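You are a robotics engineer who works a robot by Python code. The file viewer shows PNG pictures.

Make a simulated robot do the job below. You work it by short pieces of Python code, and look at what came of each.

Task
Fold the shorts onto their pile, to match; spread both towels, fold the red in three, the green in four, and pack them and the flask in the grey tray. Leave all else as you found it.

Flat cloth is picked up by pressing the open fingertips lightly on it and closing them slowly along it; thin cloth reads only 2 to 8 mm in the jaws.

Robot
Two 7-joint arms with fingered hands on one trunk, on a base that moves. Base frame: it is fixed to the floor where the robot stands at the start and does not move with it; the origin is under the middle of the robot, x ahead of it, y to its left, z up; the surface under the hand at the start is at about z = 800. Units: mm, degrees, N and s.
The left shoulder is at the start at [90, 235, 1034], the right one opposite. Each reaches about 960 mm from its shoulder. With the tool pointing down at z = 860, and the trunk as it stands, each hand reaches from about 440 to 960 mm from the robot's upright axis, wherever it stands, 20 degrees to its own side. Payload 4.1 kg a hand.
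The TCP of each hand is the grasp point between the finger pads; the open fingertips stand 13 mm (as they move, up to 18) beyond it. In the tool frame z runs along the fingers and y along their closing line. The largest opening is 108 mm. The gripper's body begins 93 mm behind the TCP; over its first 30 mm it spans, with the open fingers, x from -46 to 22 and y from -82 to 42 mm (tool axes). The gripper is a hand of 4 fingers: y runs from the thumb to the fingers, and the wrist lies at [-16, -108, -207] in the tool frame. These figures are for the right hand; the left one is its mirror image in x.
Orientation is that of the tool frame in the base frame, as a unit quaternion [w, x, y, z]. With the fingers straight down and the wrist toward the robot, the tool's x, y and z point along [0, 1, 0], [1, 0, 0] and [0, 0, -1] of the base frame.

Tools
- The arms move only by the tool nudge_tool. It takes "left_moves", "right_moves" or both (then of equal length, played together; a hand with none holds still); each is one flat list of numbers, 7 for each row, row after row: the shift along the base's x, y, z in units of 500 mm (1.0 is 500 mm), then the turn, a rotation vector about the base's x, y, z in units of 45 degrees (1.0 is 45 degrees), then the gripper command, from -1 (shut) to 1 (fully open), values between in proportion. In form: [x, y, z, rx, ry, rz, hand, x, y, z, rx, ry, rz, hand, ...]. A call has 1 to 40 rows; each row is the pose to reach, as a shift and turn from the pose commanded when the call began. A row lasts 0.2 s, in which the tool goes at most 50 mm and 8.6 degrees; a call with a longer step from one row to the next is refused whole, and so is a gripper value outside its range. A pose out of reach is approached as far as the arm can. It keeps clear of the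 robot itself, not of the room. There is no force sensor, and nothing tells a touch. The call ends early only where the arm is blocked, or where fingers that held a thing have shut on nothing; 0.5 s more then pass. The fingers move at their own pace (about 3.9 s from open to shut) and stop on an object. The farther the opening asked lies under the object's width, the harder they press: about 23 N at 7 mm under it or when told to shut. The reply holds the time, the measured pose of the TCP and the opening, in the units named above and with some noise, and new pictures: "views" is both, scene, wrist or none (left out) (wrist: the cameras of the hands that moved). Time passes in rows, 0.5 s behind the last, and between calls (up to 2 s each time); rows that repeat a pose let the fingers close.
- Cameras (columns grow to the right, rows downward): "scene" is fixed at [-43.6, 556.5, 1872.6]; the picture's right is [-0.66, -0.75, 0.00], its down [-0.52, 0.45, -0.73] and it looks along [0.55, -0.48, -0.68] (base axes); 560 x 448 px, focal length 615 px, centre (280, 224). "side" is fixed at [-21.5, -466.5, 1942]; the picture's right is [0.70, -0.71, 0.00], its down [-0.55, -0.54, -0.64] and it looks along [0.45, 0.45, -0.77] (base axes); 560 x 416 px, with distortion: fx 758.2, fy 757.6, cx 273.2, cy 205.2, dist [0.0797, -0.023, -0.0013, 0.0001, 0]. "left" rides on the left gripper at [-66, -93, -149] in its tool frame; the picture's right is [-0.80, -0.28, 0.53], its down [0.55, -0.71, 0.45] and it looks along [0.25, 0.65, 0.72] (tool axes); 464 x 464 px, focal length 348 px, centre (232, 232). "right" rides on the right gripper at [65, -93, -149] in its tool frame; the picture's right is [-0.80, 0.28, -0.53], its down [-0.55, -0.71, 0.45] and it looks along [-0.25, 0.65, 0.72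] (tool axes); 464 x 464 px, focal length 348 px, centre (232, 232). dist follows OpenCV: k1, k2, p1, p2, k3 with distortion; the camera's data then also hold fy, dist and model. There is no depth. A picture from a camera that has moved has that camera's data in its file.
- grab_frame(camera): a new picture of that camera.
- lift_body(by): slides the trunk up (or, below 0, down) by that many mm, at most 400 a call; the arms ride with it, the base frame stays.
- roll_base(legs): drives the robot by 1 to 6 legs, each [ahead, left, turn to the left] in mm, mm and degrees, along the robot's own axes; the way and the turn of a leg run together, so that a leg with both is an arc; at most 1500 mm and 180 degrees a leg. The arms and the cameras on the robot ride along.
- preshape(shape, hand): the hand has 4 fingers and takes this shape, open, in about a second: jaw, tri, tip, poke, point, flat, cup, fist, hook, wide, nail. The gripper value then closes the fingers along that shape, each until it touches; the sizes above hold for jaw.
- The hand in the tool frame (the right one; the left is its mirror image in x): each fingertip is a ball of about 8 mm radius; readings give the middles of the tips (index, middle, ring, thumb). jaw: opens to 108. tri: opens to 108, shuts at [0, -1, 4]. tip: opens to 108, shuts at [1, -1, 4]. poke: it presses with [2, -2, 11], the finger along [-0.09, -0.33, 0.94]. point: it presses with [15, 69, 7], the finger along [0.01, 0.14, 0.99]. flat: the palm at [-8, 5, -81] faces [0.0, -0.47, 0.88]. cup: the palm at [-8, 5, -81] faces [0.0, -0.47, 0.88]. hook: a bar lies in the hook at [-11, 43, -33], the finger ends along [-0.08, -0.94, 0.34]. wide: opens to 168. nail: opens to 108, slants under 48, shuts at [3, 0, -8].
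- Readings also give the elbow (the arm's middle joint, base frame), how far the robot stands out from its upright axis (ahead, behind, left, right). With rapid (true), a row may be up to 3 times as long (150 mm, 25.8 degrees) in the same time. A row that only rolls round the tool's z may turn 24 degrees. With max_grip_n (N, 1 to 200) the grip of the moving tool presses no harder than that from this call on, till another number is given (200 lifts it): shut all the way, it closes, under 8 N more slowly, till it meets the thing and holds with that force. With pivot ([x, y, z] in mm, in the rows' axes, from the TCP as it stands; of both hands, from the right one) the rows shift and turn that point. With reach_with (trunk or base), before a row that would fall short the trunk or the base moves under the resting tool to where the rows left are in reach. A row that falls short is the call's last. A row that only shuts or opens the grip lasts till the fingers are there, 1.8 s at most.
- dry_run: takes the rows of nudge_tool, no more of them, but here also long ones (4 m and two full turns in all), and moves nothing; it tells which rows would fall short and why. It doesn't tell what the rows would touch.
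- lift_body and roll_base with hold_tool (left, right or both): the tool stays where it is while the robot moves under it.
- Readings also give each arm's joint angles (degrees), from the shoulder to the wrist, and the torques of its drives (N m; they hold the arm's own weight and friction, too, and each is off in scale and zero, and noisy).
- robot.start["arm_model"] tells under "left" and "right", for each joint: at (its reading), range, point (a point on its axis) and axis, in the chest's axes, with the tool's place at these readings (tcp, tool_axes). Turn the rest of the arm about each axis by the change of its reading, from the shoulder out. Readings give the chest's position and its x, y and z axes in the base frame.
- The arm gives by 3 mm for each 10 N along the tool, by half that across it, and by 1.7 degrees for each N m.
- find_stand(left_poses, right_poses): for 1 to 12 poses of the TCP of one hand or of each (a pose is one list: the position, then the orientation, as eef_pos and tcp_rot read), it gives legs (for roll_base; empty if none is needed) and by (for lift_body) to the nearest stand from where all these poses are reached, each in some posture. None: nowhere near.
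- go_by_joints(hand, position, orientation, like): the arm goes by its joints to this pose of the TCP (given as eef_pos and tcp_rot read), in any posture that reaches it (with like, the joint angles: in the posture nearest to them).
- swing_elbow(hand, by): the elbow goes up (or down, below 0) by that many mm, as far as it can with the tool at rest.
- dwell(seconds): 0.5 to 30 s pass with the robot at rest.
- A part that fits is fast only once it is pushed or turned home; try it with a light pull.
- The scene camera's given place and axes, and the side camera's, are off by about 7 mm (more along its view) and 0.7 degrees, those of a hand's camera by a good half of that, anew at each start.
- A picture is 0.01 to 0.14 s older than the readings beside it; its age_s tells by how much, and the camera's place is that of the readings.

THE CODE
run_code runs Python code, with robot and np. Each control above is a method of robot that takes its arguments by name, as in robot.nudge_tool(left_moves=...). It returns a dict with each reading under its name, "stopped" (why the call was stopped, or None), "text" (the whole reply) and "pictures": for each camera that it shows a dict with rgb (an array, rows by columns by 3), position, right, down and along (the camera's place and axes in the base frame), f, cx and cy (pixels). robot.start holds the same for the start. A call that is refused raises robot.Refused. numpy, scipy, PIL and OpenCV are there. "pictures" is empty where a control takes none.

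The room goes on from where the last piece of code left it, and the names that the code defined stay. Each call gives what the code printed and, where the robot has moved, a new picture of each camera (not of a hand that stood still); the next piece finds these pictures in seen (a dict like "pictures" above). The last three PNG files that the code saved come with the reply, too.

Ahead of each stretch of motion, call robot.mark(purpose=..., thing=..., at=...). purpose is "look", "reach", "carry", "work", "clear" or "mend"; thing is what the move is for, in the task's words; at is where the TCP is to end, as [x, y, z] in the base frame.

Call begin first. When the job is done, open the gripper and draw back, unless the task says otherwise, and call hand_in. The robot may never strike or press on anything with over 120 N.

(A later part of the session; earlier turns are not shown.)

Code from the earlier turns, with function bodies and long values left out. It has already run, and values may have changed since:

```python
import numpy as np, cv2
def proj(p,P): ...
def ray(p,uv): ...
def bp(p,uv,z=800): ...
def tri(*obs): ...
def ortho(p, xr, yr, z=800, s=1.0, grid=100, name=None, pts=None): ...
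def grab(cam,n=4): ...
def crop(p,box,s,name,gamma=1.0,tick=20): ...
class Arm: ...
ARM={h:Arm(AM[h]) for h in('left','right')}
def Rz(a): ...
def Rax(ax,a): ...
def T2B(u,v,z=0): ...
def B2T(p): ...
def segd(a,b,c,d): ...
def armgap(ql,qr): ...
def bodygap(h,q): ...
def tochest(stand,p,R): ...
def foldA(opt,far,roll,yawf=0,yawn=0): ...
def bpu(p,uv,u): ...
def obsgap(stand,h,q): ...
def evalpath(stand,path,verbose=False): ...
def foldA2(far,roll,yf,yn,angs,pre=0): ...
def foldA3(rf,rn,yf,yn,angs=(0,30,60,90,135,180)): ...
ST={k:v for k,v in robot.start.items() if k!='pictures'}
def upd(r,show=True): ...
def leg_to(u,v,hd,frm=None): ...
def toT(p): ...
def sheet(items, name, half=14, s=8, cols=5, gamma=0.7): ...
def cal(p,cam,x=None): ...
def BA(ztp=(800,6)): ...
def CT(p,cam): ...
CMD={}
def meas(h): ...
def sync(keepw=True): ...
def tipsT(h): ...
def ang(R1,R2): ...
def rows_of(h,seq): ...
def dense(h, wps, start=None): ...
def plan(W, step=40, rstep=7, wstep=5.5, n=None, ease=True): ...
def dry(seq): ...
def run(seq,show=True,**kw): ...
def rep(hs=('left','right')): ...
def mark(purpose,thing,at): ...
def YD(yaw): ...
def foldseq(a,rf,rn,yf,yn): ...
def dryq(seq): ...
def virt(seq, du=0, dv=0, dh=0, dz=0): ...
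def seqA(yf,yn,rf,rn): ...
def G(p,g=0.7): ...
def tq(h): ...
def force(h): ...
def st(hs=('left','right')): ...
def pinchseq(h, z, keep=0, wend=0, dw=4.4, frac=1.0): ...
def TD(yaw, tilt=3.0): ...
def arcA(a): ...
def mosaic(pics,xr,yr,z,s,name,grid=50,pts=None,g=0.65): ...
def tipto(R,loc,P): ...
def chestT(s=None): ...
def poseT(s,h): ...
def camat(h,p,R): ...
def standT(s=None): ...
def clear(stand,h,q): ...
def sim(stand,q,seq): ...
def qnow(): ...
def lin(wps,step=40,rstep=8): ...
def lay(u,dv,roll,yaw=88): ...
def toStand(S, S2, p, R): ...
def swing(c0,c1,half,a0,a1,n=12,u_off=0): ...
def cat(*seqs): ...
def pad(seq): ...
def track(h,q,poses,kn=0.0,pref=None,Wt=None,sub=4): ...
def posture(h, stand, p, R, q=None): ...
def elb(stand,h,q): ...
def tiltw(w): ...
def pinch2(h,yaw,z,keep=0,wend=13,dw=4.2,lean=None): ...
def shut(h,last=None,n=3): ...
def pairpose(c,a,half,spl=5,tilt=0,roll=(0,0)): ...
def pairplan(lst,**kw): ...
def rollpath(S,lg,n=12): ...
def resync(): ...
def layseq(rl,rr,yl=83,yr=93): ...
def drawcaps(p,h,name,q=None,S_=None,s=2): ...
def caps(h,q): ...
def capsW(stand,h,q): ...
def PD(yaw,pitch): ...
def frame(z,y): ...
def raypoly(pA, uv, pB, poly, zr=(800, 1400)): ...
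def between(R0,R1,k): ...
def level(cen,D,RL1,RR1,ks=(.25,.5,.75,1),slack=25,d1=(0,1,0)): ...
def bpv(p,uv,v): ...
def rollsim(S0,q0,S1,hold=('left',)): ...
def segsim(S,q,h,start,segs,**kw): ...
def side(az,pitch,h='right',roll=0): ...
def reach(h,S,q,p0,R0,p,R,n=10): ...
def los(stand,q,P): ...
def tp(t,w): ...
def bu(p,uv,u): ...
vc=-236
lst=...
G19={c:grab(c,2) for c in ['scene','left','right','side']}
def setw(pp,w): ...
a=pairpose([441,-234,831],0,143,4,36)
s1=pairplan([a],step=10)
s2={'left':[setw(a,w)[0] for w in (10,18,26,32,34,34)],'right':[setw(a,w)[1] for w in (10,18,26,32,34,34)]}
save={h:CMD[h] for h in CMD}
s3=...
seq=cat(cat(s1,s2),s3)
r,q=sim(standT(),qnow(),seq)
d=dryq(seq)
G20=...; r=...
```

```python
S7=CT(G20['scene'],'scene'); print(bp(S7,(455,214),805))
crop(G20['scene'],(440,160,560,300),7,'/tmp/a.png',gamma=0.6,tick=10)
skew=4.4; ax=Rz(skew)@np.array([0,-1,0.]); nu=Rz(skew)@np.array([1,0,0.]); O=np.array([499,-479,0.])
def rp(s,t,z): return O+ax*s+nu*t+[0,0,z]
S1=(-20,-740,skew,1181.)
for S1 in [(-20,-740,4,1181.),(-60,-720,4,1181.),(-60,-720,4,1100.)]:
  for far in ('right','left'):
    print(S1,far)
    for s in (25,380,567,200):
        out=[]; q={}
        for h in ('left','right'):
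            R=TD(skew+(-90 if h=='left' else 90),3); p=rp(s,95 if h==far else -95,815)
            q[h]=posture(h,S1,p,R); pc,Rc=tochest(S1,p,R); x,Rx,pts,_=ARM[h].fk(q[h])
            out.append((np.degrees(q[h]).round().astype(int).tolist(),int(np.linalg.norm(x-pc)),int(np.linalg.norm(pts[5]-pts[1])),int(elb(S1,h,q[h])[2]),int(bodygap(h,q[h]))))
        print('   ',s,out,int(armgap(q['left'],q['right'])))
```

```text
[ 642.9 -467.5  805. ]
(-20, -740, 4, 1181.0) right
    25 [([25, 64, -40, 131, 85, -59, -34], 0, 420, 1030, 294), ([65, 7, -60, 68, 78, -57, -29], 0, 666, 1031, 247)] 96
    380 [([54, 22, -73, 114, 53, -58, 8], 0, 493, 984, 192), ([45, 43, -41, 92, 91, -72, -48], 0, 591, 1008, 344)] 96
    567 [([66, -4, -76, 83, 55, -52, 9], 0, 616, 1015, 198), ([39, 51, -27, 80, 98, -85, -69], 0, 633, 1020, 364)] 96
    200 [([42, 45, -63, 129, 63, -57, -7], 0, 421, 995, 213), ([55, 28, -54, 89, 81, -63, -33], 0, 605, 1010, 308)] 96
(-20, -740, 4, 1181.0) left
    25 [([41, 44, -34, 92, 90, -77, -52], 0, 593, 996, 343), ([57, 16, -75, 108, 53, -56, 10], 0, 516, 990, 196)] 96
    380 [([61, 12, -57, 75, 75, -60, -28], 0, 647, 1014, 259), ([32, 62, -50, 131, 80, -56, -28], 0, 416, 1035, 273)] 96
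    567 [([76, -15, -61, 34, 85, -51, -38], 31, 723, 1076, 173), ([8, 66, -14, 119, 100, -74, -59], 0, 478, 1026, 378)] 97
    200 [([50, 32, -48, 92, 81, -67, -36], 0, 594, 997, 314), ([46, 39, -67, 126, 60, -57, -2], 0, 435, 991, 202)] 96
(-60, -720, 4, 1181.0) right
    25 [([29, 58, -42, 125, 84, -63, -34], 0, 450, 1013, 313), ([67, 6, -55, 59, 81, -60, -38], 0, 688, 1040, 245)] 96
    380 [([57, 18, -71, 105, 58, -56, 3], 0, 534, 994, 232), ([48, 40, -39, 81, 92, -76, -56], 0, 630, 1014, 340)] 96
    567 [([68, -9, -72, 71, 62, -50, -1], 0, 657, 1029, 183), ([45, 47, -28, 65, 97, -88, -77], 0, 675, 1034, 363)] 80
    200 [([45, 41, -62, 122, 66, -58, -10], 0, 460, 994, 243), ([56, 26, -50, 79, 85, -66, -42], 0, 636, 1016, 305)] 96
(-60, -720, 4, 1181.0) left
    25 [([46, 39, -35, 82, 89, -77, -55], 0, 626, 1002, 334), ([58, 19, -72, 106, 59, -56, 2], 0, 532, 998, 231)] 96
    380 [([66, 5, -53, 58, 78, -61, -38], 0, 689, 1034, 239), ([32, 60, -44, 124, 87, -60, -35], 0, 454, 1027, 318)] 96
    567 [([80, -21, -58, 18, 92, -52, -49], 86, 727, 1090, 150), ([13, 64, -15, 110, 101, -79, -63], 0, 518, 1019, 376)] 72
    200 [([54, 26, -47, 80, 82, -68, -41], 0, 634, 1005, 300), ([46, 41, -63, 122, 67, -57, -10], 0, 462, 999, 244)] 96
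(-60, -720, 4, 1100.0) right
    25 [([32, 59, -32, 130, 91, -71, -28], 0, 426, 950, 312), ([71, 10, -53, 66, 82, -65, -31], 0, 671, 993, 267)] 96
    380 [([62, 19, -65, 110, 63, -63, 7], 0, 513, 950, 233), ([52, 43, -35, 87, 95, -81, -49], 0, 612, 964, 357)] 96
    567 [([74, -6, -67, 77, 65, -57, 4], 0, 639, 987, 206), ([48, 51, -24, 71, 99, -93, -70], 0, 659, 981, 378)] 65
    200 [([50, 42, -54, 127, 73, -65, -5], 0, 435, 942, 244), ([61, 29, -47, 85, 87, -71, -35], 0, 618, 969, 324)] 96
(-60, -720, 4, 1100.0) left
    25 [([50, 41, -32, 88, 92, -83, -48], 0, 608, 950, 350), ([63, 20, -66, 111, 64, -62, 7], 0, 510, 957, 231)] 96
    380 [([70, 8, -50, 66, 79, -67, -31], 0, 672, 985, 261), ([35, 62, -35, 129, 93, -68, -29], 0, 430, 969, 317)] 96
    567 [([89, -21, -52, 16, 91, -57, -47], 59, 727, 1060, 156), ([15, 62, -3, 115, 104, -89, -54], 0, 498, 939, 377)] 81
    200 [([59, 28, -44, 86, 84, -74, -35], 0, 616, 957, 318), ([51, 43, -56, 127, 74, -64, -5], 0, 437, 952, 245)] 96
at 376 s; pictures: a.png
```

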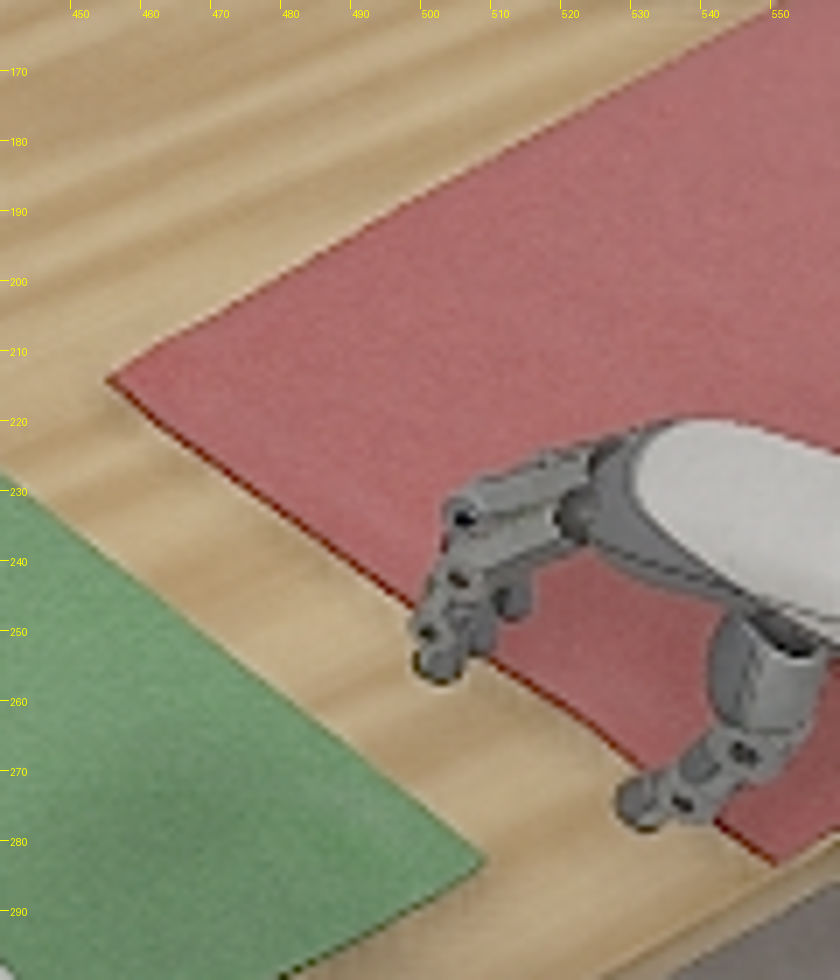

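```python
S0=standT(); S1=(-35,-735,4.4,S0[3])
def relp(S,x,y,z): return np.r_[(Rz(S[2])@[x,y,0])[:2]+[S[0],S[1]],z]
W={'left':[(relp(S0,500,150,960),TD(-45,8),62),(relp(S0,500,150,1000),TD(S0[2]-88,3),66)],
   'right':[(relp(S0,570,-110,950),TD(40,8),62),(relp(S0,660,20,1000),TD(S0[2]+80,3),66)]}
seq=plan(W,step=40,rstep=7.5)
for dz in (0,150,220):
    q=qnow()
    if dz:
        pc,Rc=tochest(S0,*CMD['left'][:2]); q['left']=posture('left',S0,*CMD['left'][:2],q=q['left']) if dz==220 else track('left',q['left'],[(pc,Rc)]*2,0.5,sub=2)[-1]
        print('start elbow',elb(S0,'left',q['left']))
    r,q=sim(S0,q,seq); print(dz,len(seq['left']),r,{h:(np.degrees(q[h]).round(),elb(S0,h,q[h]).round()) for h in q})
print(dryq(seq))
```

```text
0 12 {'err': 14, 'flask': 151, 'table': -38, 'shelf': 999, 'wall': 470, 'arms': 125, 'body': -37, 'ext': 580} {'left': (array([  36.,   28.,   -3.,  129.,   86., -113.,  -16.]), array([240., 155., 933.])), 'right': (array([ 113.,   38., -132.,   86.,   12.,   28.,   92.]), array([ 313., -538., 1362.]))}
start elbow [ 21.6 -76.  812.3]
150 12 {'err': 9, 'flask': 151, 'table': -36, 'shelf': 999, 'wall': 470, 'arms': 125, 'body': -34, 'ext': 580} {'left': (array([  36.,   28.,   -3.,  129.,   86., -113.,  -16.]), array([240., 155., 933.])), 'right': (array([ 113.,   38., -132.,   86.,   12.,   28.,   92.]), array([ 313., -538., 1362.]))}
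start elbow [ 20.1 -91.3 816.4]
220 12 {'err': 9, 'flask': 151, 'table': -36, 'shelf': 999, 'wall': 470, 'arms': 125, 'body': -34, 'ext': 580} {'left': (array([  36.,   28.,   -3.,  129.,   86., -113.,  -16.]), array([240., 155., 933.])), 'right': (array([ 113.,   38., -132.,   86.,   12.,   28.,   92.]), array([ 313., -538., 1362.]))}
every row is in reach
at 376 s; pictures: scene, side
```

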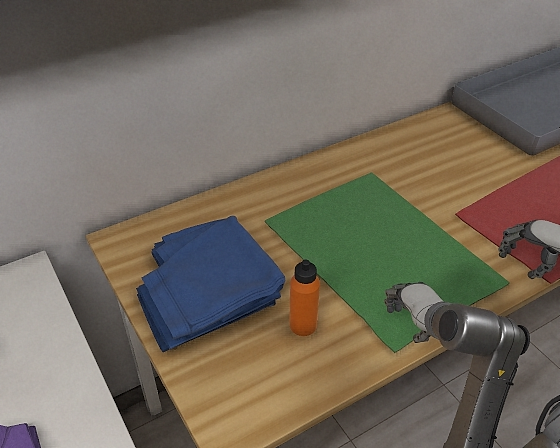

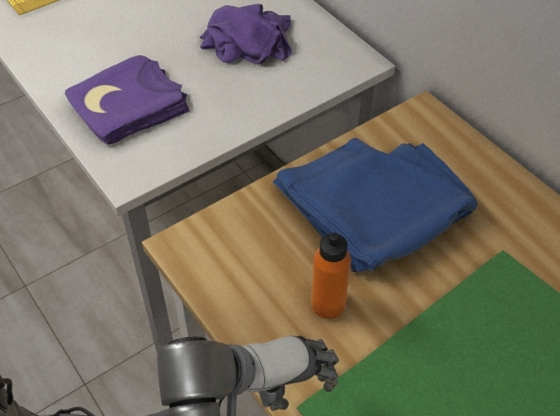

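```python
def swing_to(h,S,q,zt):
    a=ARM[h]; x0,R0,_,_=a.fk(q); q=q.copy()
    for i in range(400):
        x,Rx,pts,axs=a.fk(q); J=np.r_[np.cross(axs,x-pts).T/1000,axs.T]; n=np.linalg.svd(J)[2][-1]
        z0=elb(S,h,q)[2]; g=elb(S,h,q+n*1e-3)[2]-z0
        if abs(z0-zt)<3: break
        q=track(h,np.clip(q+n*0.01*np.sign(g)*np.sign(zt-z0),a.rng[:,0],a.rng[:,1]),[(x0,R0)],0,sub=2)[-1]
    return q
def chain(S,q,start,Ws,show=True,**kw):
    save={h:list(CMD[h]) for h in CMD}; out=[]
    try:
        for h in start: CMD[h]=list(start[h])
        for W in Ws:
            s=plan(W,**kw); r,q=sim(S,q,s); out.append(s)
            for h in s: CMD[h]=list(s[h][-1])
            if show: print('    ',len(s[h]),{k:r[k] for k in('err','table','arms','body','flask','ext')},[(np.degrees(q[h]).round().astype(int).tolist(),elb(S,h,q[h]).round().astype(int).tolist()) for h in s])
    finally: CMD.update(save)
    return q,out
YL,YR=skew-90,skew+90
for zl,zr in ((1030,1050),(1000,1239),(1080,1100)):
    q=qnow(); q['left']=swing_to('left',S0,q['left'],zl); q['right']=swing_to('right',S0,q['right'],zr)
    print(zl,zr,[(np.degrees(q[h]).round(),elb(S0,h,q[h]).round()) for h in q])
    q,o=chain(S0,q,{},[W],step=40,rstep=7.5)
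    stt={h:list(toStand(S0,S1,*o[0][h][-1][:2]))+[66] for h in ('left','right')}
    pp=lambda s,z,w=0:{'left':[(rp(s,-95,z),TD(YL,3),w)],'right':[(rp(s,95,z),TD(YR,3),w)]}
    q,o=chain(S1,q,stt,[pp(25,815,66),pp(200,990),pp(340,830),pp(567,815),pp(240,840)])
```

```text
1030 1050 [(array([  4., -21., -13., 142., -18., -95., -12.]), array([  19., -126.,  829.])), (array([ 101.,   56., -145.,  142.,  -10.,  -68.,  138.]), array([ 273., -671., 1306.]))]
     12 {'err': 9, 'table': -36, 'arms': 125, 'body': -34, 'flask': 151, 'ext': 579} [([36, 28, -3, 129, 86, -113, -16], [240, 155, 933]), ([107, 40, -123, 82, -6, 31, 105], [318, -561, 1335])]
     8 {'err': 0, 'table': -16, 'arms': 96, 'body': 225, 'flask': 379, 'ext': 673} [([12, 28, -8, 127, 72, -102, -42], [119, -313, 856]), ([90, 9, -123, 51, 0, 32, 95], [443, -860, 1165])]
     14 {'err': 0, 'table': -15, 'arms': 96, 'body': 225, 'flask': 411, 'ext': 668} [([40, 17, -20, 134, 73, -108, -5], [293, -401, 921]), ([106, 40, -124, 81, -3, 37, 94], [433, -1023, 1327])]
     7 {'err': 0, 'table': -2, 'arms': 96, 'body': 156, 'flask': 427, 'ext': 596} [([32, 7, -45, 114, 47, -88, -16], [246, -473, 869]), ([87, 48, -123, 77, -5, 36, 75], [429, -1107, 1218])]
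     7 {'err': 0, 'table': 0, 'arms': 96, 'body': 92, 'flask': 515, 'ext': 645} [([48, -18, -53, 75, 40, -71, -13], [281, -648, 940]), ([78, 60, -125, 62, -3, 58, 58], [379, -1194, 1196])]
     10 {'err': 0, 'table': 3, 'arms': 96, 'body': 97, 'flask': 435, 'ext': 638} [([30, 20, -40, 125, 57, -88, -16], [231, -379, 878]), ([91, 38, -124, 77, -2, 31, 81], [449, -1040, 1225])]
1000 1239 [(array([  4., -21., -13., 142., -18., -95., -12.]), array([  19., -126.,  829.])), (array([  86.,   63., -126.,  144.,   -6.,  -73.,  122.]), array([ 243., -724., 1240.]))]
     12 {'err': 9, 'table': -36, 'arms': 125, 'body': -34, 'flask': 151, 'ext': 580} [([36, 28, -3, 129, 86, -113, -16], [240, 155, 933]), ([113, 38, -132, 86, 12, 28, 92], [313, -538, 1362])]
     8 {'err': 0, 'table': -16, 'arms': 96, 'body': 225, 'flask': 379, 'ext': 673} [([12, 28, -8, 127, 72, -102, -42], [119, -313, 856]), ([94, 8, -131, 55, 17, 30, 85], [441, -846, 1187])]
     14 {'err': 0, 'table': -15, 'arms': 96, 'body': 225, 'flask': 411, 'ext': 668} [([40, 17, -20, 134, 73, -108, -5], [293, -401, 921]), ([112, 37, -133, 84, 12, 36, 83], [426, -1002, 1353])]
     7 {'err': 0, 'table': -2, 'arms': 96, 'body': 156, 'flask': 427, 'ext': 597} [([32, 7, -45, 114, 47, -88, -16], [246, -473, 869]), ([92, 45, -132, 80, 9, 35, 65], [434, -1089, 1242])]
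     7 {'err': 0, 'table': 0, 'arms': 96, 'body': 92, 'flask': 515, 'ext': 646} [([48, -18, -53, 75, 40, -71, -13], [281, -648, 940]), ([83, 58, -136, 64, 8, 57, 52], [390, -1179, 1216])]
     10 {'err': 0, 'table': 3, 'arms': 96, 'body': 97, 'flask': 435, 'ext': 639} [([30, 20, -40, 125, 57, -88, -16], [231, -379, 878]), ([95, 36, -131, 80, 12, 29, 71], [451, -1024, 1245])]
1080 1100 [(array([  4., -21., -13., 142., -18., -95., -12.]), array([  19., -126.,  829.])), (array([ 101.,   56., -145.,  142.,  -10.,  -68.,  138.]), array([ 273., -671., 1306.]))]
     12 {'err': 9, 'table': -36, 'arms': 125, 'body': -34, 'flask': 151, 'ext': 579} [([36, 28, -3, 129, 86, -113, -16], [240, 155, 933]), ([107, 40, -123, 82, -6, 31, 105], [318, -561, 1335])]
     8 {'err': 0, 'table': -16, 'arms': 96, 'body': 225, 'flask': 379, 'ext': 673} [([12, 28, -8, 127, 72, -102, -42], [119, -313, 856]), ([90, 9, -123, 51, 0, 32, 95], [443, -860, 1165])]
     14 {'err': 0, 'table': -15, 'arms': 96, 'body': 225, 'flask': 411, 'ext': 668} [([40, 17, -20, 134, 73, -108, -5], [293, -401, 921]), ([106, 40, -124, 81, -3, 37, 94], [433, -1023, 1327])]
     7 {'err': 0, 'table': -2, 'arms': 96, 'body': 156, 'flask': 427, 'ext': 596} [([32, 7, -45, 114, 47, -88, -16], [246, -473, 869]), ([87, 48, -123, 77, -5, 36, 75], [429, -1107, 1218])]
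     7 {'err': 0, 'table': 0, 'arms': 96, 'body': 92, 'flask': 515, 'ext': 645} [([48, -18, -53, 75, 40, -71, -13], [281, -648, 940]), ([78, 60, -125, 62, -3, 58, 58], [379, -1194, 1196])]
     10 {'err': 0, 'table': 3, 'arms': 96, 'body': 97, 'flask': 435, 'ext': 638} [([30, 20, -40, 125, 57, -88, -16], [231, -379, 878]), ([91, 38, -124, 77, -2, 31, 81], [449, -1040, 1225])]
at 376 s; pictures: none, as the robot has not moved
```

```python
W0={'left':[(relp(S0,545,120,985),TD(-22,8),64)],'right':[(relp(S0,640,-110,985),TD(12,8),64)]}
q1,o1=chain(S0,qnow(),{},[W0],step=40,rstep=7.5); print(dryq(o1[0]))
for zl,zr in ((1080,1050),(1120,1000),(1050,1100)):
    q=dict(q1); q['left']=swing_to('left',S0,q['left'],zl); q['right']=swing_to('right',S0,q['right'],zr)
    print(zl,zr,[(np.degrees(q[h]).round(),elb(S0,h,q[h]).round()) for h in q])
    stt={h:list(toStand(S0,S1,*o1[0][h][-1][:2]))+[66] for h in ('left','right')}
    q,o=chain(S1,q,stt,[pp(25,815,66),pp(200,990),pp(340,830),pp(567,815),pp(240,840)])
```

```text
6 {'err': 7, 'table': -53, 'arms': 153, 'body': 24, 'flask': 152, 'ext': 429} [([32, 16, -23, 138, 18, -113, 28], [213, 79, 883]), ([109, 57, -125, 124, 30, -44, 110], [262, -656, 1355])]
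every row is in reach
1080 1050 [(array([ 51.,  55., -55., 141.,  34., -85.,  69.]), array([ 259.,  265., 1077.])), (array([ 53.,  46., -50., 124.,  34., -85.,  61.]), array([ 248., -682., 1052.]))]
     12 {'err': 0, 'table': 67, 'arms': 93, 'body': 213, 'flask': 324, 'ext': 673} [([49, 72, -71, 129, 90, -39, -33], [198, -150, 1133]), ([70, 10, -67, 66, 87, -52, -31], [427, -894, 1061])]
     14 {'err': 0, 'table': 74, 'arms': 96, 'body': 227, 'flask': 327, 'ext': 668} [([70, 55, -63, 135, 85, -54, 4], [323, -239, 1169]), ([73, 38, -55, 94, 98, -66, -25], [439, -1067, 1141])]
     7 {'err': 0, 'table': 82, 'arms': 96, 'body': 206, 'flask': 333, 'ext': 597} [([61, 29, -77, 117, 58, -51, 10], [364, -370, 1034]), ([55, 46, -55, 91, 98, -62, -46], [383, -1148, 1062])]
     7 {'err': 0, 'table': 67, 'arms': 96, 'body': 203, 'flask': 405, 'ext': 646} [([69, -5, -78, 79, 60, -48, 8], [370, -600, 1035]), ([48, 58, -46, 75, 112, -75, -75], [332, -1223, 1079])]
     10 {'err': 0, 'table': 68, 'arms': 96, 'body': 206, 'flask': 335, 'ext': 639} [([58, 43, -75, 126, 63, -49, 3], [325, -279, 1058]), ([59, 36, -58, 90, 91, -60, -36], [409, -1085, 1054])]
1120 1000 [(array([ 57.,  60., -63., 142.,  35., -79.,  74.]), array([ 264.,  276., 1118.])), (array([ 47.,  38., -41., 123.,  31., -91.,  53.]), array([ 242., -651., 1002.]))]
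     12 {'err': 0, 'table': 67, 'arms': 93, 'body': 216, 'flask': 325, 'ext': 673} [([54, 73, -77, 129, 91, -36, -33], [206, -151, 1150]), ([66, 8, -60, 65, 80, -57, -31], [416, -889, 1039])]
     14 {'err': 0, 'table': 74, 'arms': 96, 'body': 228, 'flask': 332, 'ext': 668} [([74, 57, -68, 135, 86, -50, 4], [324, -238, 1190]), ([68, 34, -48, 94, 92, -72, -25], [435, -1057, 1109])]
     7 {'err': 0, 'table': 82, 'arms': 96, 'body': 206, 'flask': 339, 'ext': 597} [([63, 29, -80, 117, 58, -48, 12], [370, -370, 1049]), ([51, 43, -48, 91, 93, -67, -46], [374, -1140, 1034])]
     7 {'err': 0, 'table': 67, 'arms': 96, 'body': 206, 'flask': 403, 'ext': 646} [([71, -4, -80, 79, 61, -46, 9], [375, -599, 1046]), ([45, 55, -39, 75, 107, -79, -73], [327, -1218, 1059])]
     10 {'err': 0, 'table': 68, 'arms': 96, 'body': 206, 'flask': 333, 'ext': 640} [([60, 44, -78, 126, 63, -46, 5], [332, -278, 1074]), ([55, 34, -51, 90, 87, -65, -36], [400, -1077, 1029])]
1050 1100 [(array([ 47.,  52., -50., 141.,  34., -88.,  65.]), array([ 256.,  254., 1049.])), (array([ 59.,  52., -59., 124.,  37., -78.,  68.]), array([ 252., -701., 1102.]))]
     12 {'err': 0, 'table': 67, 'arms': 93, 'body': 211, 'flask': 323, 'ext': 673} [([42, 70, -62, 129, 89, -45, -33], [185, -149, 1105]), ([74, 11, -74, 66, 94, -47, -31], [435, -895, 1084])]
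     14 {'err': 0, 'table': 74, 'arms': 96, 'body': 227, 'flask': 322, 'ext': 668} [([65, 53, -57, 135, 85, -59, 3], [322, -243, 1137]), ([77, 40, -63, 94, 103, -60, -26], [441, -1072, 1172])]
     7 {'err': 0, 'table': 82, 'arms': 96, 'body': 205, 'flask': 330, 'ext': 596} [([57, 27, -73, 116, 57, -55, 7], [352, -374, 1010]), ([59, 48, -62, 91, 103, -57, -48], [390, -1152, 1089])]
     7 {'err': 0, 'table': 67, 'arms': 96, 'body': 192, 'flask': 406, 'ext': 646} [([66, -6, -75, 79, 58, -51, 5], [361, -602, 1020]), ([51, 60, -53, 75, 116, -71, -77], [337, -1225, 1098])]
     10 {'err': 0, 'table': 68, 'arms': 96, 'body': 203, 'flask': 335, 'ext': 639} [([54, 42, -70, 126, 63, -53, 1], [316, -282, 1035]), ([63, 38, -64, 90, 95, -55, -37], [417, -1089, 1079])]
at 376 s; pictures: scene, side
```

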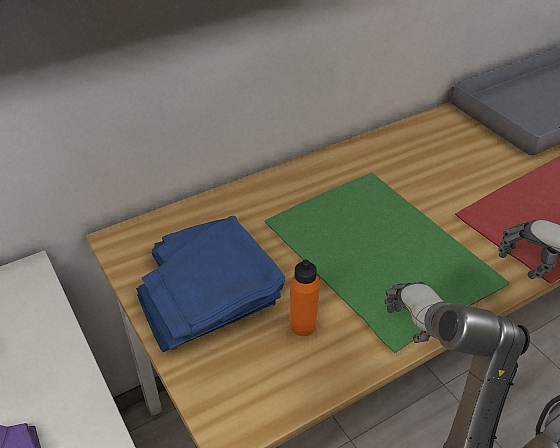

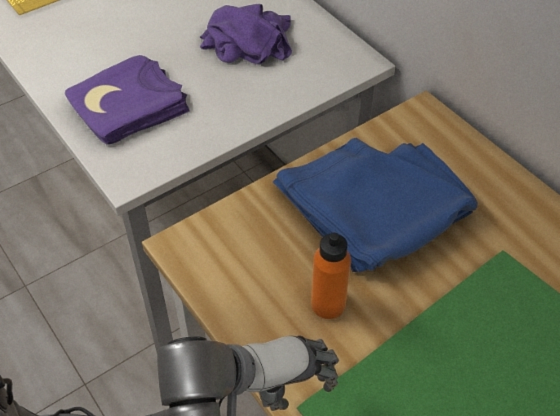

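```python
mark('reach','red towel',rp(25,95,815))
r=run(o1[0])
for h,zt in (('left',1070),('right',1060)):
    by=zt-ST[h+'_elbow'][2]
    if abs(by)>60:
        r=robot.swing_elbow(hand=h,by=float(by)); upd(r,False); print(h,by,r['stopped'])
rep()
if ST['left_elbow'][2]>980:
    r=robot.roll_base(legs=[leg_to(*S1[:3])]); upd(r,False); print(r['stopped']); sync(); rep(); print(standT())
```

```text
t 378.3 chest z 1180.4
  left [ 441.5 -120.6  984.5] err [-0.4  1.4 -0.5] 0.1deg w 62.6 q [  32.   15.  -22.  138.   17. -114.   27.] elb [210.5  73.9 879. ]
  right [ 526.6 -354.8  984. ] err [ 0.2  1.3 -1. ] 0.2deg w 63.0 q [ 107.   59. -121.  125.   31.  -46.  108.] elb [ 261.9 -664.1 1345. ]
left 191.0 None
right -285.0 None
t 381.8 chest z 1180.5
  left [ 442.  -120.   984.5] err [ 0.1  2.  -0.5] 0.2deg w 62.6 q [ 51.  55. -54. 142.  34. -86.  68.] elb [ 257.5  265.7 1072. ]
  right [ 526.8 -353.9  983.9] err [ 0.5  2.2 -1.1] 0.2deg w 63.0 q [ 54.  48. -51. 125.  35. -84.  63.] elb [ 250.7 -687.4 1063. ]
None
t 385.2 chest z 1180.4
  left [ 502.6 -564.9  984.4] err [0. 0. 0.] 0.0deg w 62.6 q [ 51.  55. -54. 142.  34. -86.  68.] elb [ 273.6 -203.4 1072. ]
  right [ 614.5 -787.4  983.9] err [0. 0. 0.] 0.0deg w 63.0 q [ 54.  48. -52. 125.  35. -84.  63.] elb [  379.3 -1150.2  1063. ]
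(np.float64(-30.810019676717037), np.float64(-722.2837965007386), 4.6000000000000005, 1180.4)
at 385 s; pictures: scene, right, left, side
```

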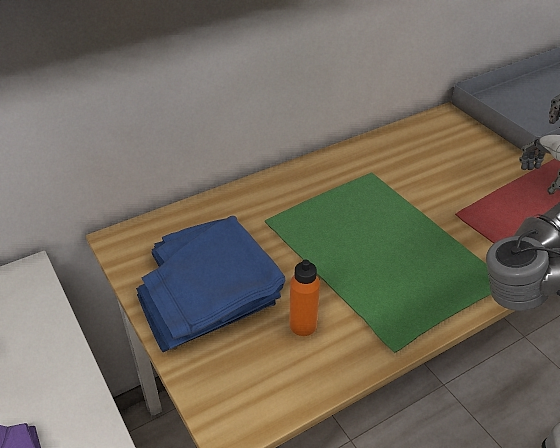

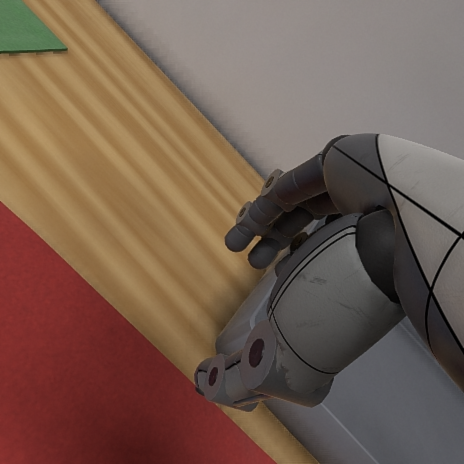

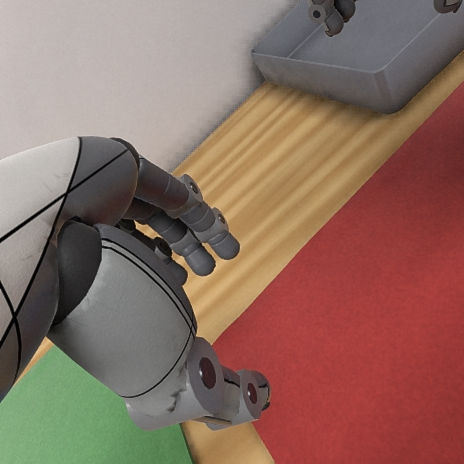

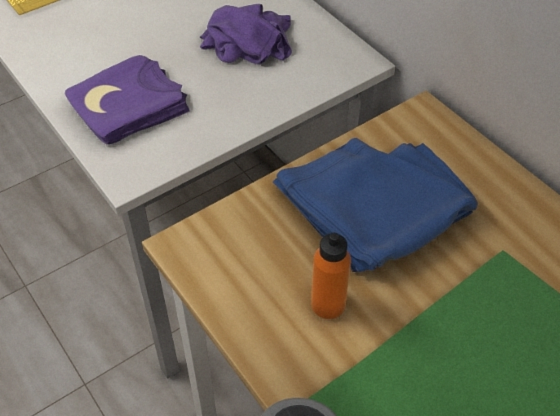

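```python
W={'left':[(rp(45,-70,950),TD(-65,5),68),(rp(28,-95,880),TD(YL,4),70)],'right':[(rp(150,100,950),TD(62,5),68),(rp(28,95,880),TD(YR,0),70)]}
seq=plan(W,step=40,rstep=7.5); r,q=sim(standT(),qnow(),seq); d=dryq(seq); print(len(seq['left']),r,d)
if 'every row' in d and r['arms']>50:
    mark('reach','red towel',rp(28,95,880)); r=run(seq)
    G21={c:grab(c,2) for c in ['left','right']}
    mosaic([('left',G21['left']),('right',G21['right'])],(330,760),(-1150,-400),805,0.9,'/tmp/a.png')
```

```text
13 {'err': 0, 'flask': 311, 'table': -12, 'shelf': 999, 'wall': 406, 'arms': 94, 'body': 206, 'ext': 650} every row is in reach
t 389.0 chest z 1180.6
  left [ 407.2 -514.   880.3] err [0.8 0.2 0.3] 0.3deg w 69.1 q [ 44.  72. -54. 135.  92. -50. -27.] elb [ 185.6 -134.4 1123. ]
  right [ 595.9 -499.3  880. ] err [0.  0.4 0. ] 0.2deg w 69.3 q [ 72.  14. -63.  76.  83. -60. -22.] elb [ 442.7 -906.  1085. ]
at 389 s; pictures: scene, right, left, side, a.png
```

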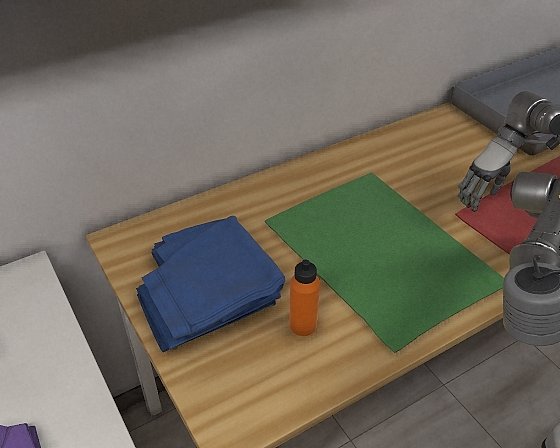

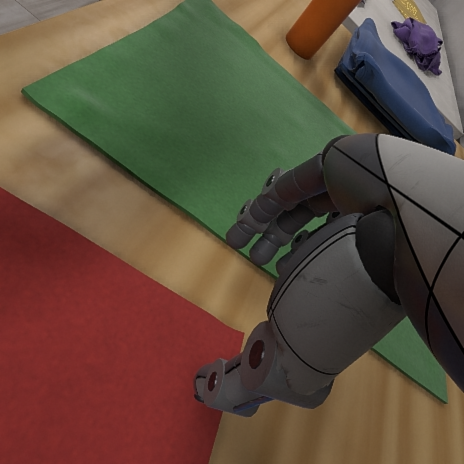

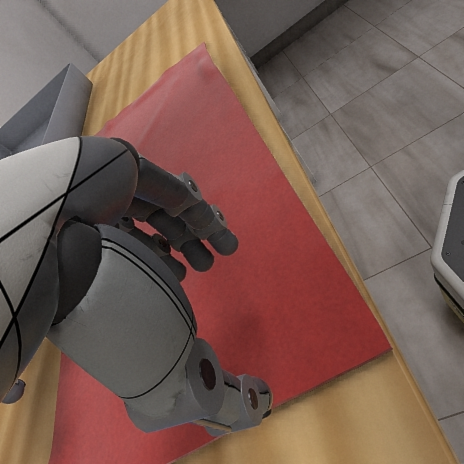

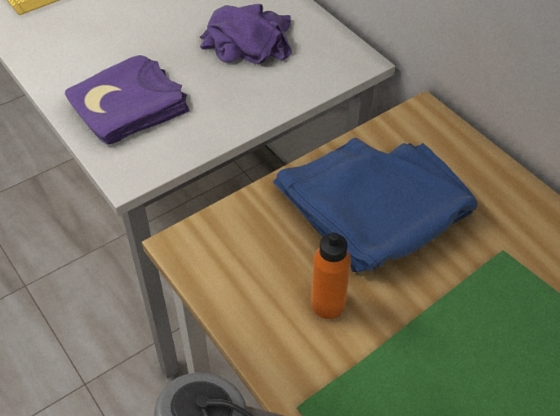

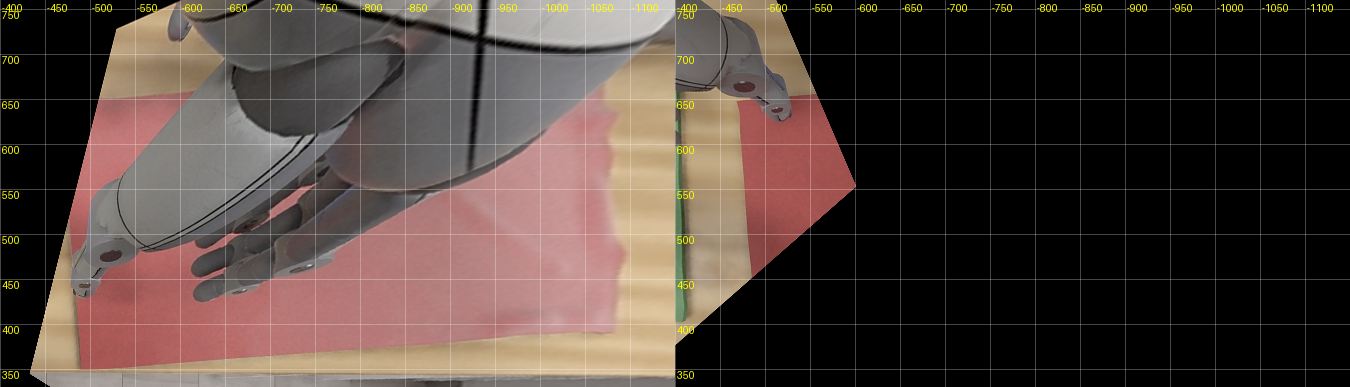

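```python
def scoop(h,yaw,z,keep,th=4.,wend=13,dw=4.2,cap=5.):
    # keep=+1: fingers stay on the cloth, thumb comes from outside; keep=-1 the other way round
    p,R,w=CMD[h]; n=int(np.ceil((w-wend)/dw)); out=[]; y=YD(yaw)[:,1]
    for i in range(1,n+1):
        wi=w+(wend-w)*i/n; q=p+y*keep*(w-wi)/2; q[2]=z-1.0*np.clip((40-wi)/26,0,1)
        out.append((q,TD(yaw,tiltw(wi)+keep*min(cap,np.degrees(th/(wi+14)))),wi))
    return out
RLs=TD(YL,4.5); RRs=TD(YR,-0.9)
seq=plan({'left':[(rp(28,-95,824),RLs,70)],'right':[(rp(28,95,824),RRs,70)]},step=25)
seq=cat(seq,{'left':[(rp(28,-95,816),RLs,70),(rp(28,-95,811.8),RLs,70)],'right':[(rp(28,95,816),RRs,70),(rp(28,95,811.8),RRs,70)]})
mark('reach','red towel',rp(28,95,812)); r=run(seq,show=False); st()
```

```text
left cmd z 811.8 err [-0.1  0.6  3.5] w 68.7 tipz [3.9, 4.0, -1.0, 3.0] F [-2.8 14.5 29.5]
  right cmd z 811.8 err [-0.6  0.1  2. ] w 69.3 tipz [3.3, 4.2, 1.3, 3.1] F [-1.2 -6.4 38.4]
at 391 s; pictures: scene, right, left, side
```

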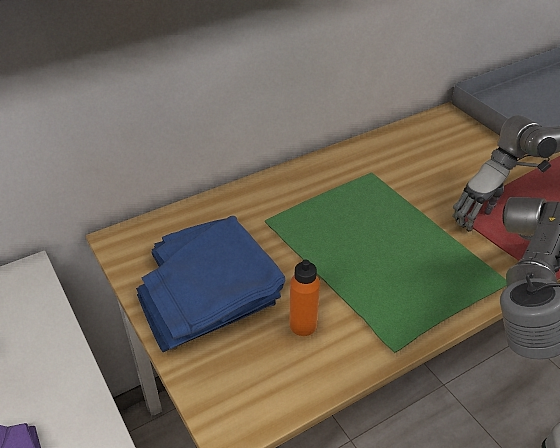

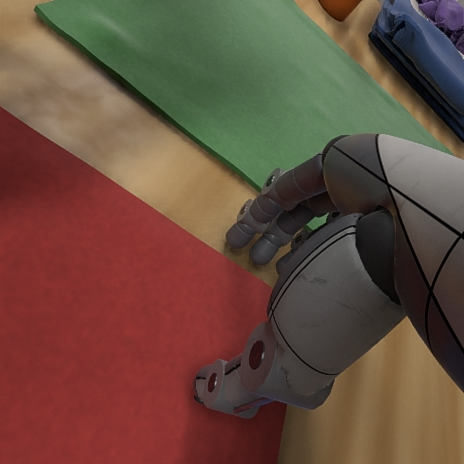

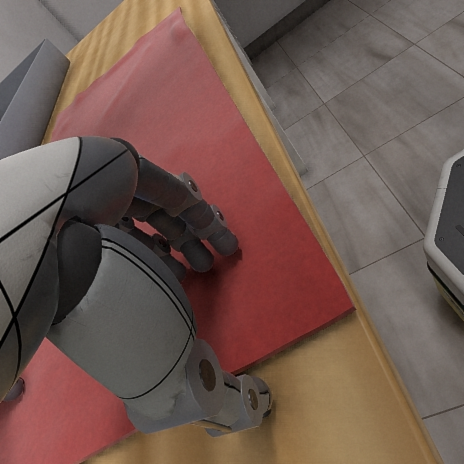

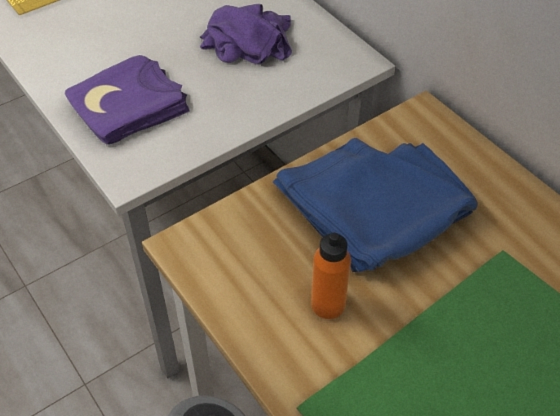

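```python
a=scoop('left',YL,812.3,+1); b=scoop('right',YR,811.6,-1)
a+=shut('left',a[-1]); b+=shut('right',b[-1])
mark('reach','red towel',b[-1][0]); r=run({'left':a,'right':b},show=False); st()
G22={c:grab(c,1) for c in ['left','right']}
crop(G22['left'],(100,180,400,440),3,'/tmp/a.png',gamma=0.6); crop(G22['right'],(60,180,360,440),3,'/tmp/b.png',gamma=0.6)
```

```text
left cmd z 811.3 err [ 0.5 -0.5  1.5] w 9.0 tipz [4.3, 2.7, 1.2, 1.2] F [-5.6 16.  33.4]
  right cmd z 810.6 err [-0.1  0.5  2.8] w 10.5 tipz [4.2, 4.0, 1.1, -0.9] F [-1.3 -9.5 36.8]
at 395 s; pictures: scene, right, left, side, a.png, b.png
```

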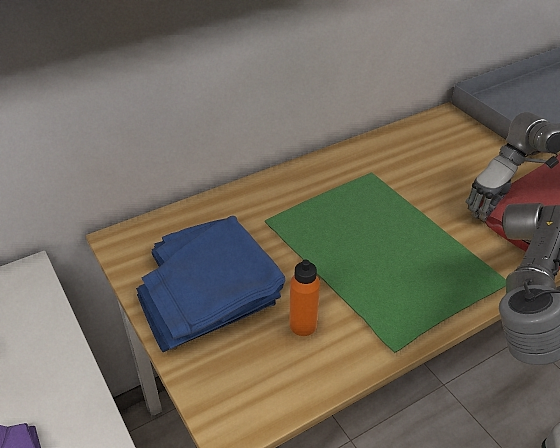

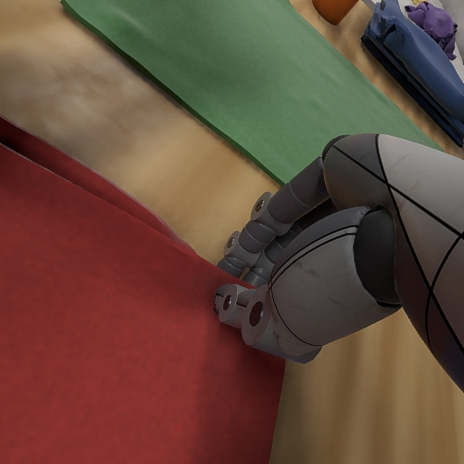

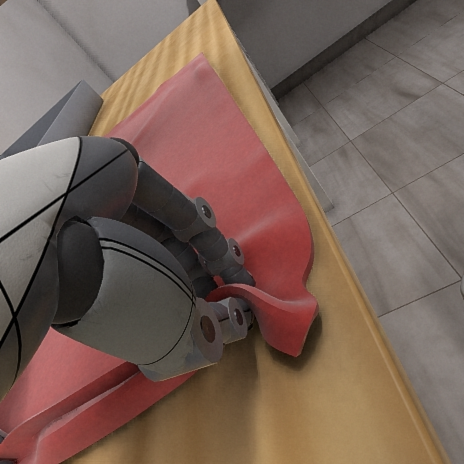

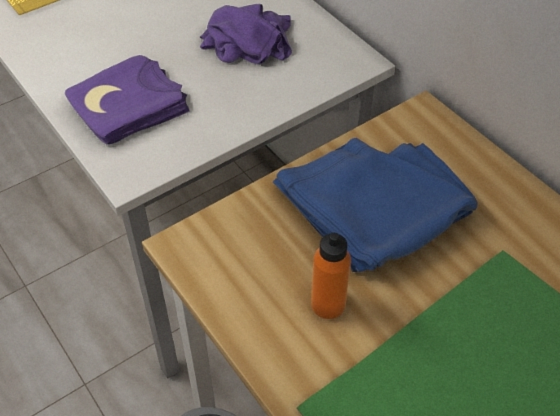

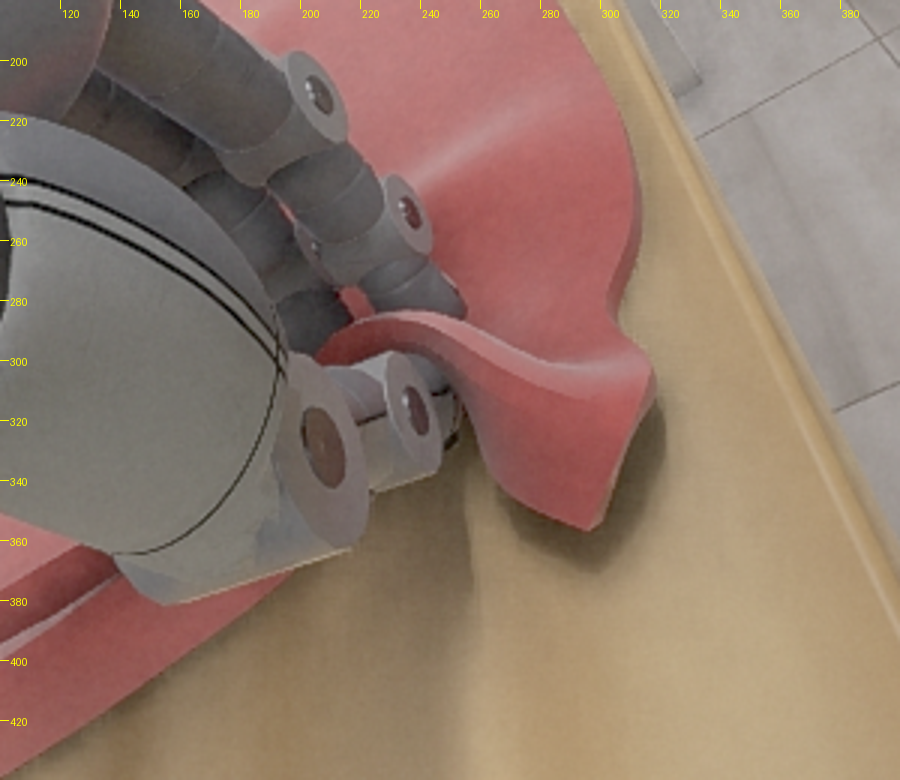

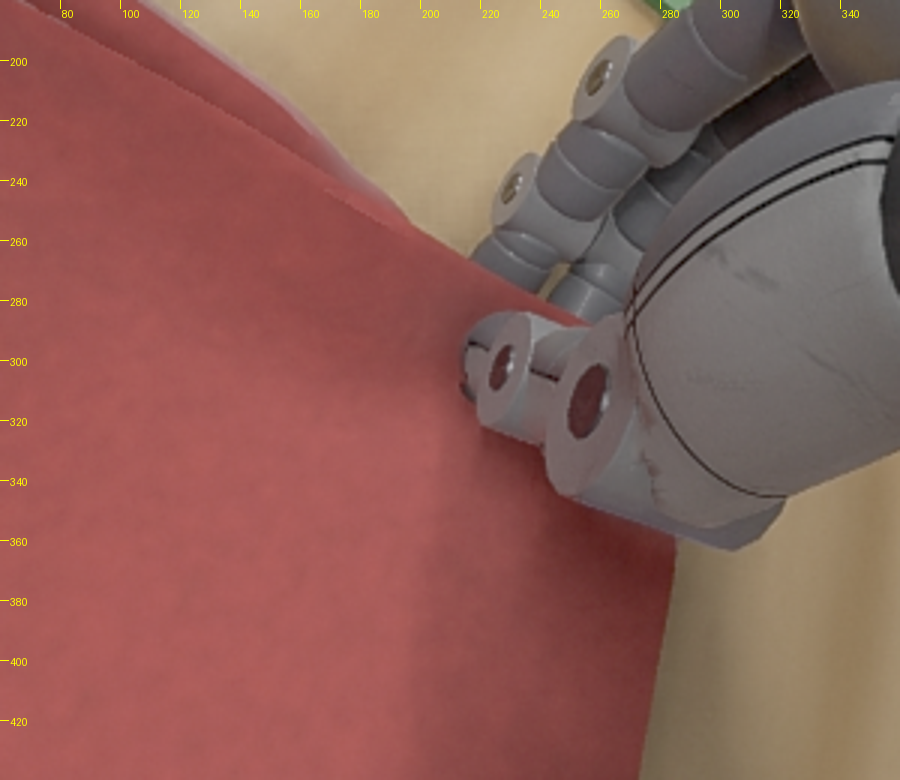

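```python
def arc(pts,tl=0,tr=0,t=95): 
    return {'left':[(rp(s,-t,z),TD(YL,a),0) for s,z,a,b in pts],'right':[(rp(s,t,z),TD(YR,b),0) for s,z,a,b in pts]}
pts=[(60,826,10,0),(76,856,8,0),(122,898,4,2),(195,914,0,5),(262,888,-6,10),(300,846,-10,14),(311,831,-10,14)]
seq=plan(arc(pts),step=22); r,q=sim(standT(),qnow(),seq); d=dryq(seq); print(len(seq['left']),r,d)
print(TD(YL,-10)[:,2],TD(YR,14)[:,2])
if 'every row' in d and r['arms']>50:
    mark('work','red towel',rp(311,95,831)); r=run(seq)
    G23={c:grab(c,2) for c in ['left','right','scene']}
    mosaic([('left',G23['left']),('right',G23['right'])],(330,760),(-1150,-550),808,1.1,'/tmp/a.png')
```

```text
17 {'err': 0, 'flask': 311, 'table': 72, 'shelf': 999, 'wall': 383, 'arms': 94, 'body': 200, 'ext': 649} every row is in reach
[-0.   0.2 -1. ] [-0.   0.2 -1. ]
t 399.9 chest z 1180.2
  left [ 428.2 -796.9  831.8] err [ 0.1 -0.6  0.8] 0.3deg w 5.0 q [ 62.  24. -74. 117.  60. -68.  11.] elb [ 375.3 -386.8 1033. ]
  right [ 617.1 -782.6  831.4] err [-0.5 -0.8  0.4] 0.3deg w 9.2 q [ 49.  45. -47.  91. 104. -60. -53.] elb [  368.1 -1144.   1032. ]
at 400 s; pictures: scene, right, left, side, a.png
```

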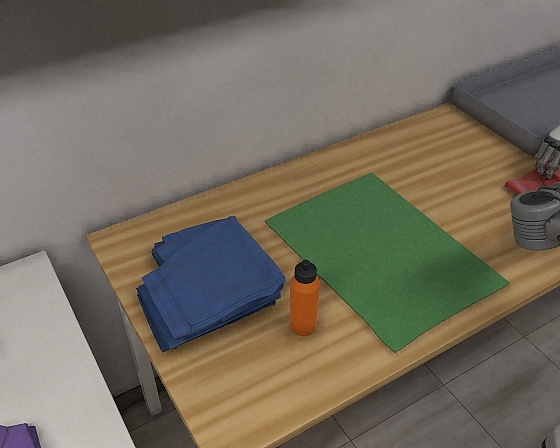

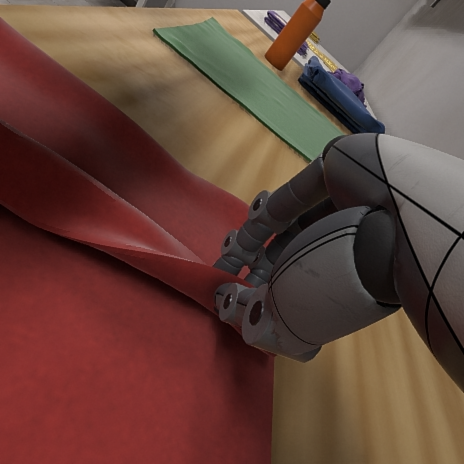

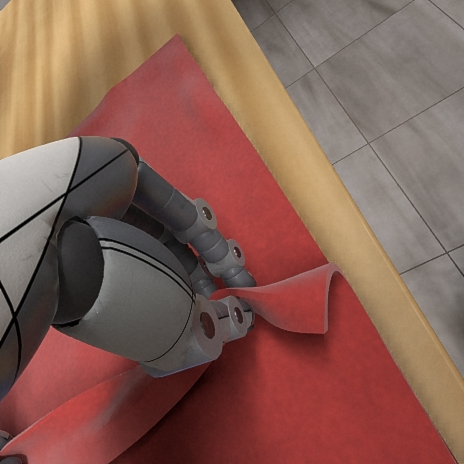

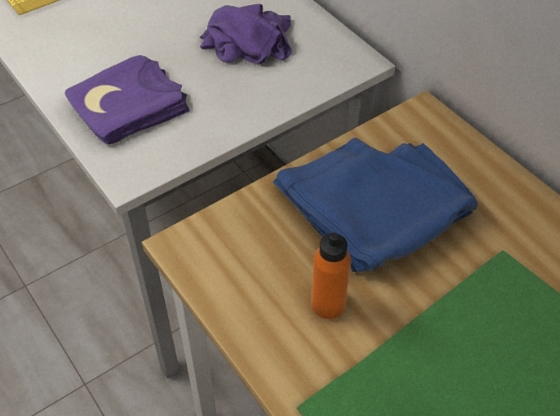

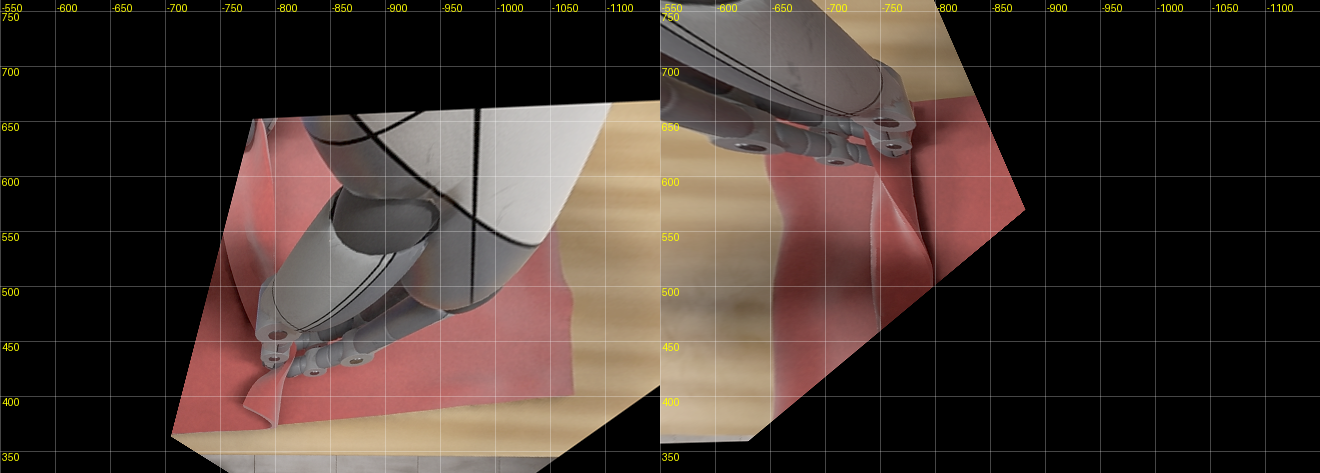

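```python
S7=CT(G23['scene'],'scene'); X=bp(S7,(503,185),810); print(X,(X-O)@ax,(X-O)@nu)
def arcw(pts,t=95): 
    return {'left':[(rp(s,-t,z),TD(YL,a),w) for s,z,a,b,w in pts],'right':[(rp(s,t,z),TD(YR,b),w) for s,z,a,b,w in pts]}
s1=arcw([(312,829,-9,13,w) for w in (12,19,26)]+[(314,831,-7,11,33),(316,835,-5,9,40),(318,842,-3,7,47),(320,856,-1,5,54),(324,878,1,3,60),(334,905,2,2,66),(352,925,2,2,70)])
print(dryq(s1))
mark('clear','red towel',rp(352,95,925)); r=run(s1)
G24={c:grab(c,2) for c in ['left','right','scene']}
mosaic([('left',G24['left']),('right',G24['right'])],(330,760),(-1150,-550),808,1.1,'/tmp/a.png')
```

```text
[ 658.8 -656.3  810. ] 189.05292333862545 145.768886920733
every row is in reach
t 403.3 chest z 1180.6
  left [ 431.3 -836.9  925.9] err [0.1 0.4 0.9] 0.4deg w 72.0 q [ 65.  25. -65. 121.  64. -65.  14.] elb [ 385.7 -388.  1057. ]
  right [ 620.  -823.1  925.2] err [-0.7 -0.4  0.2] 0.2deg w 69.9 q [ 59.  53. -50.  98. 102. -69. -40.] elb [  384.  -1165.6  1109. ]
at 403 s; pictures: scene, right, left, side, a.png
```

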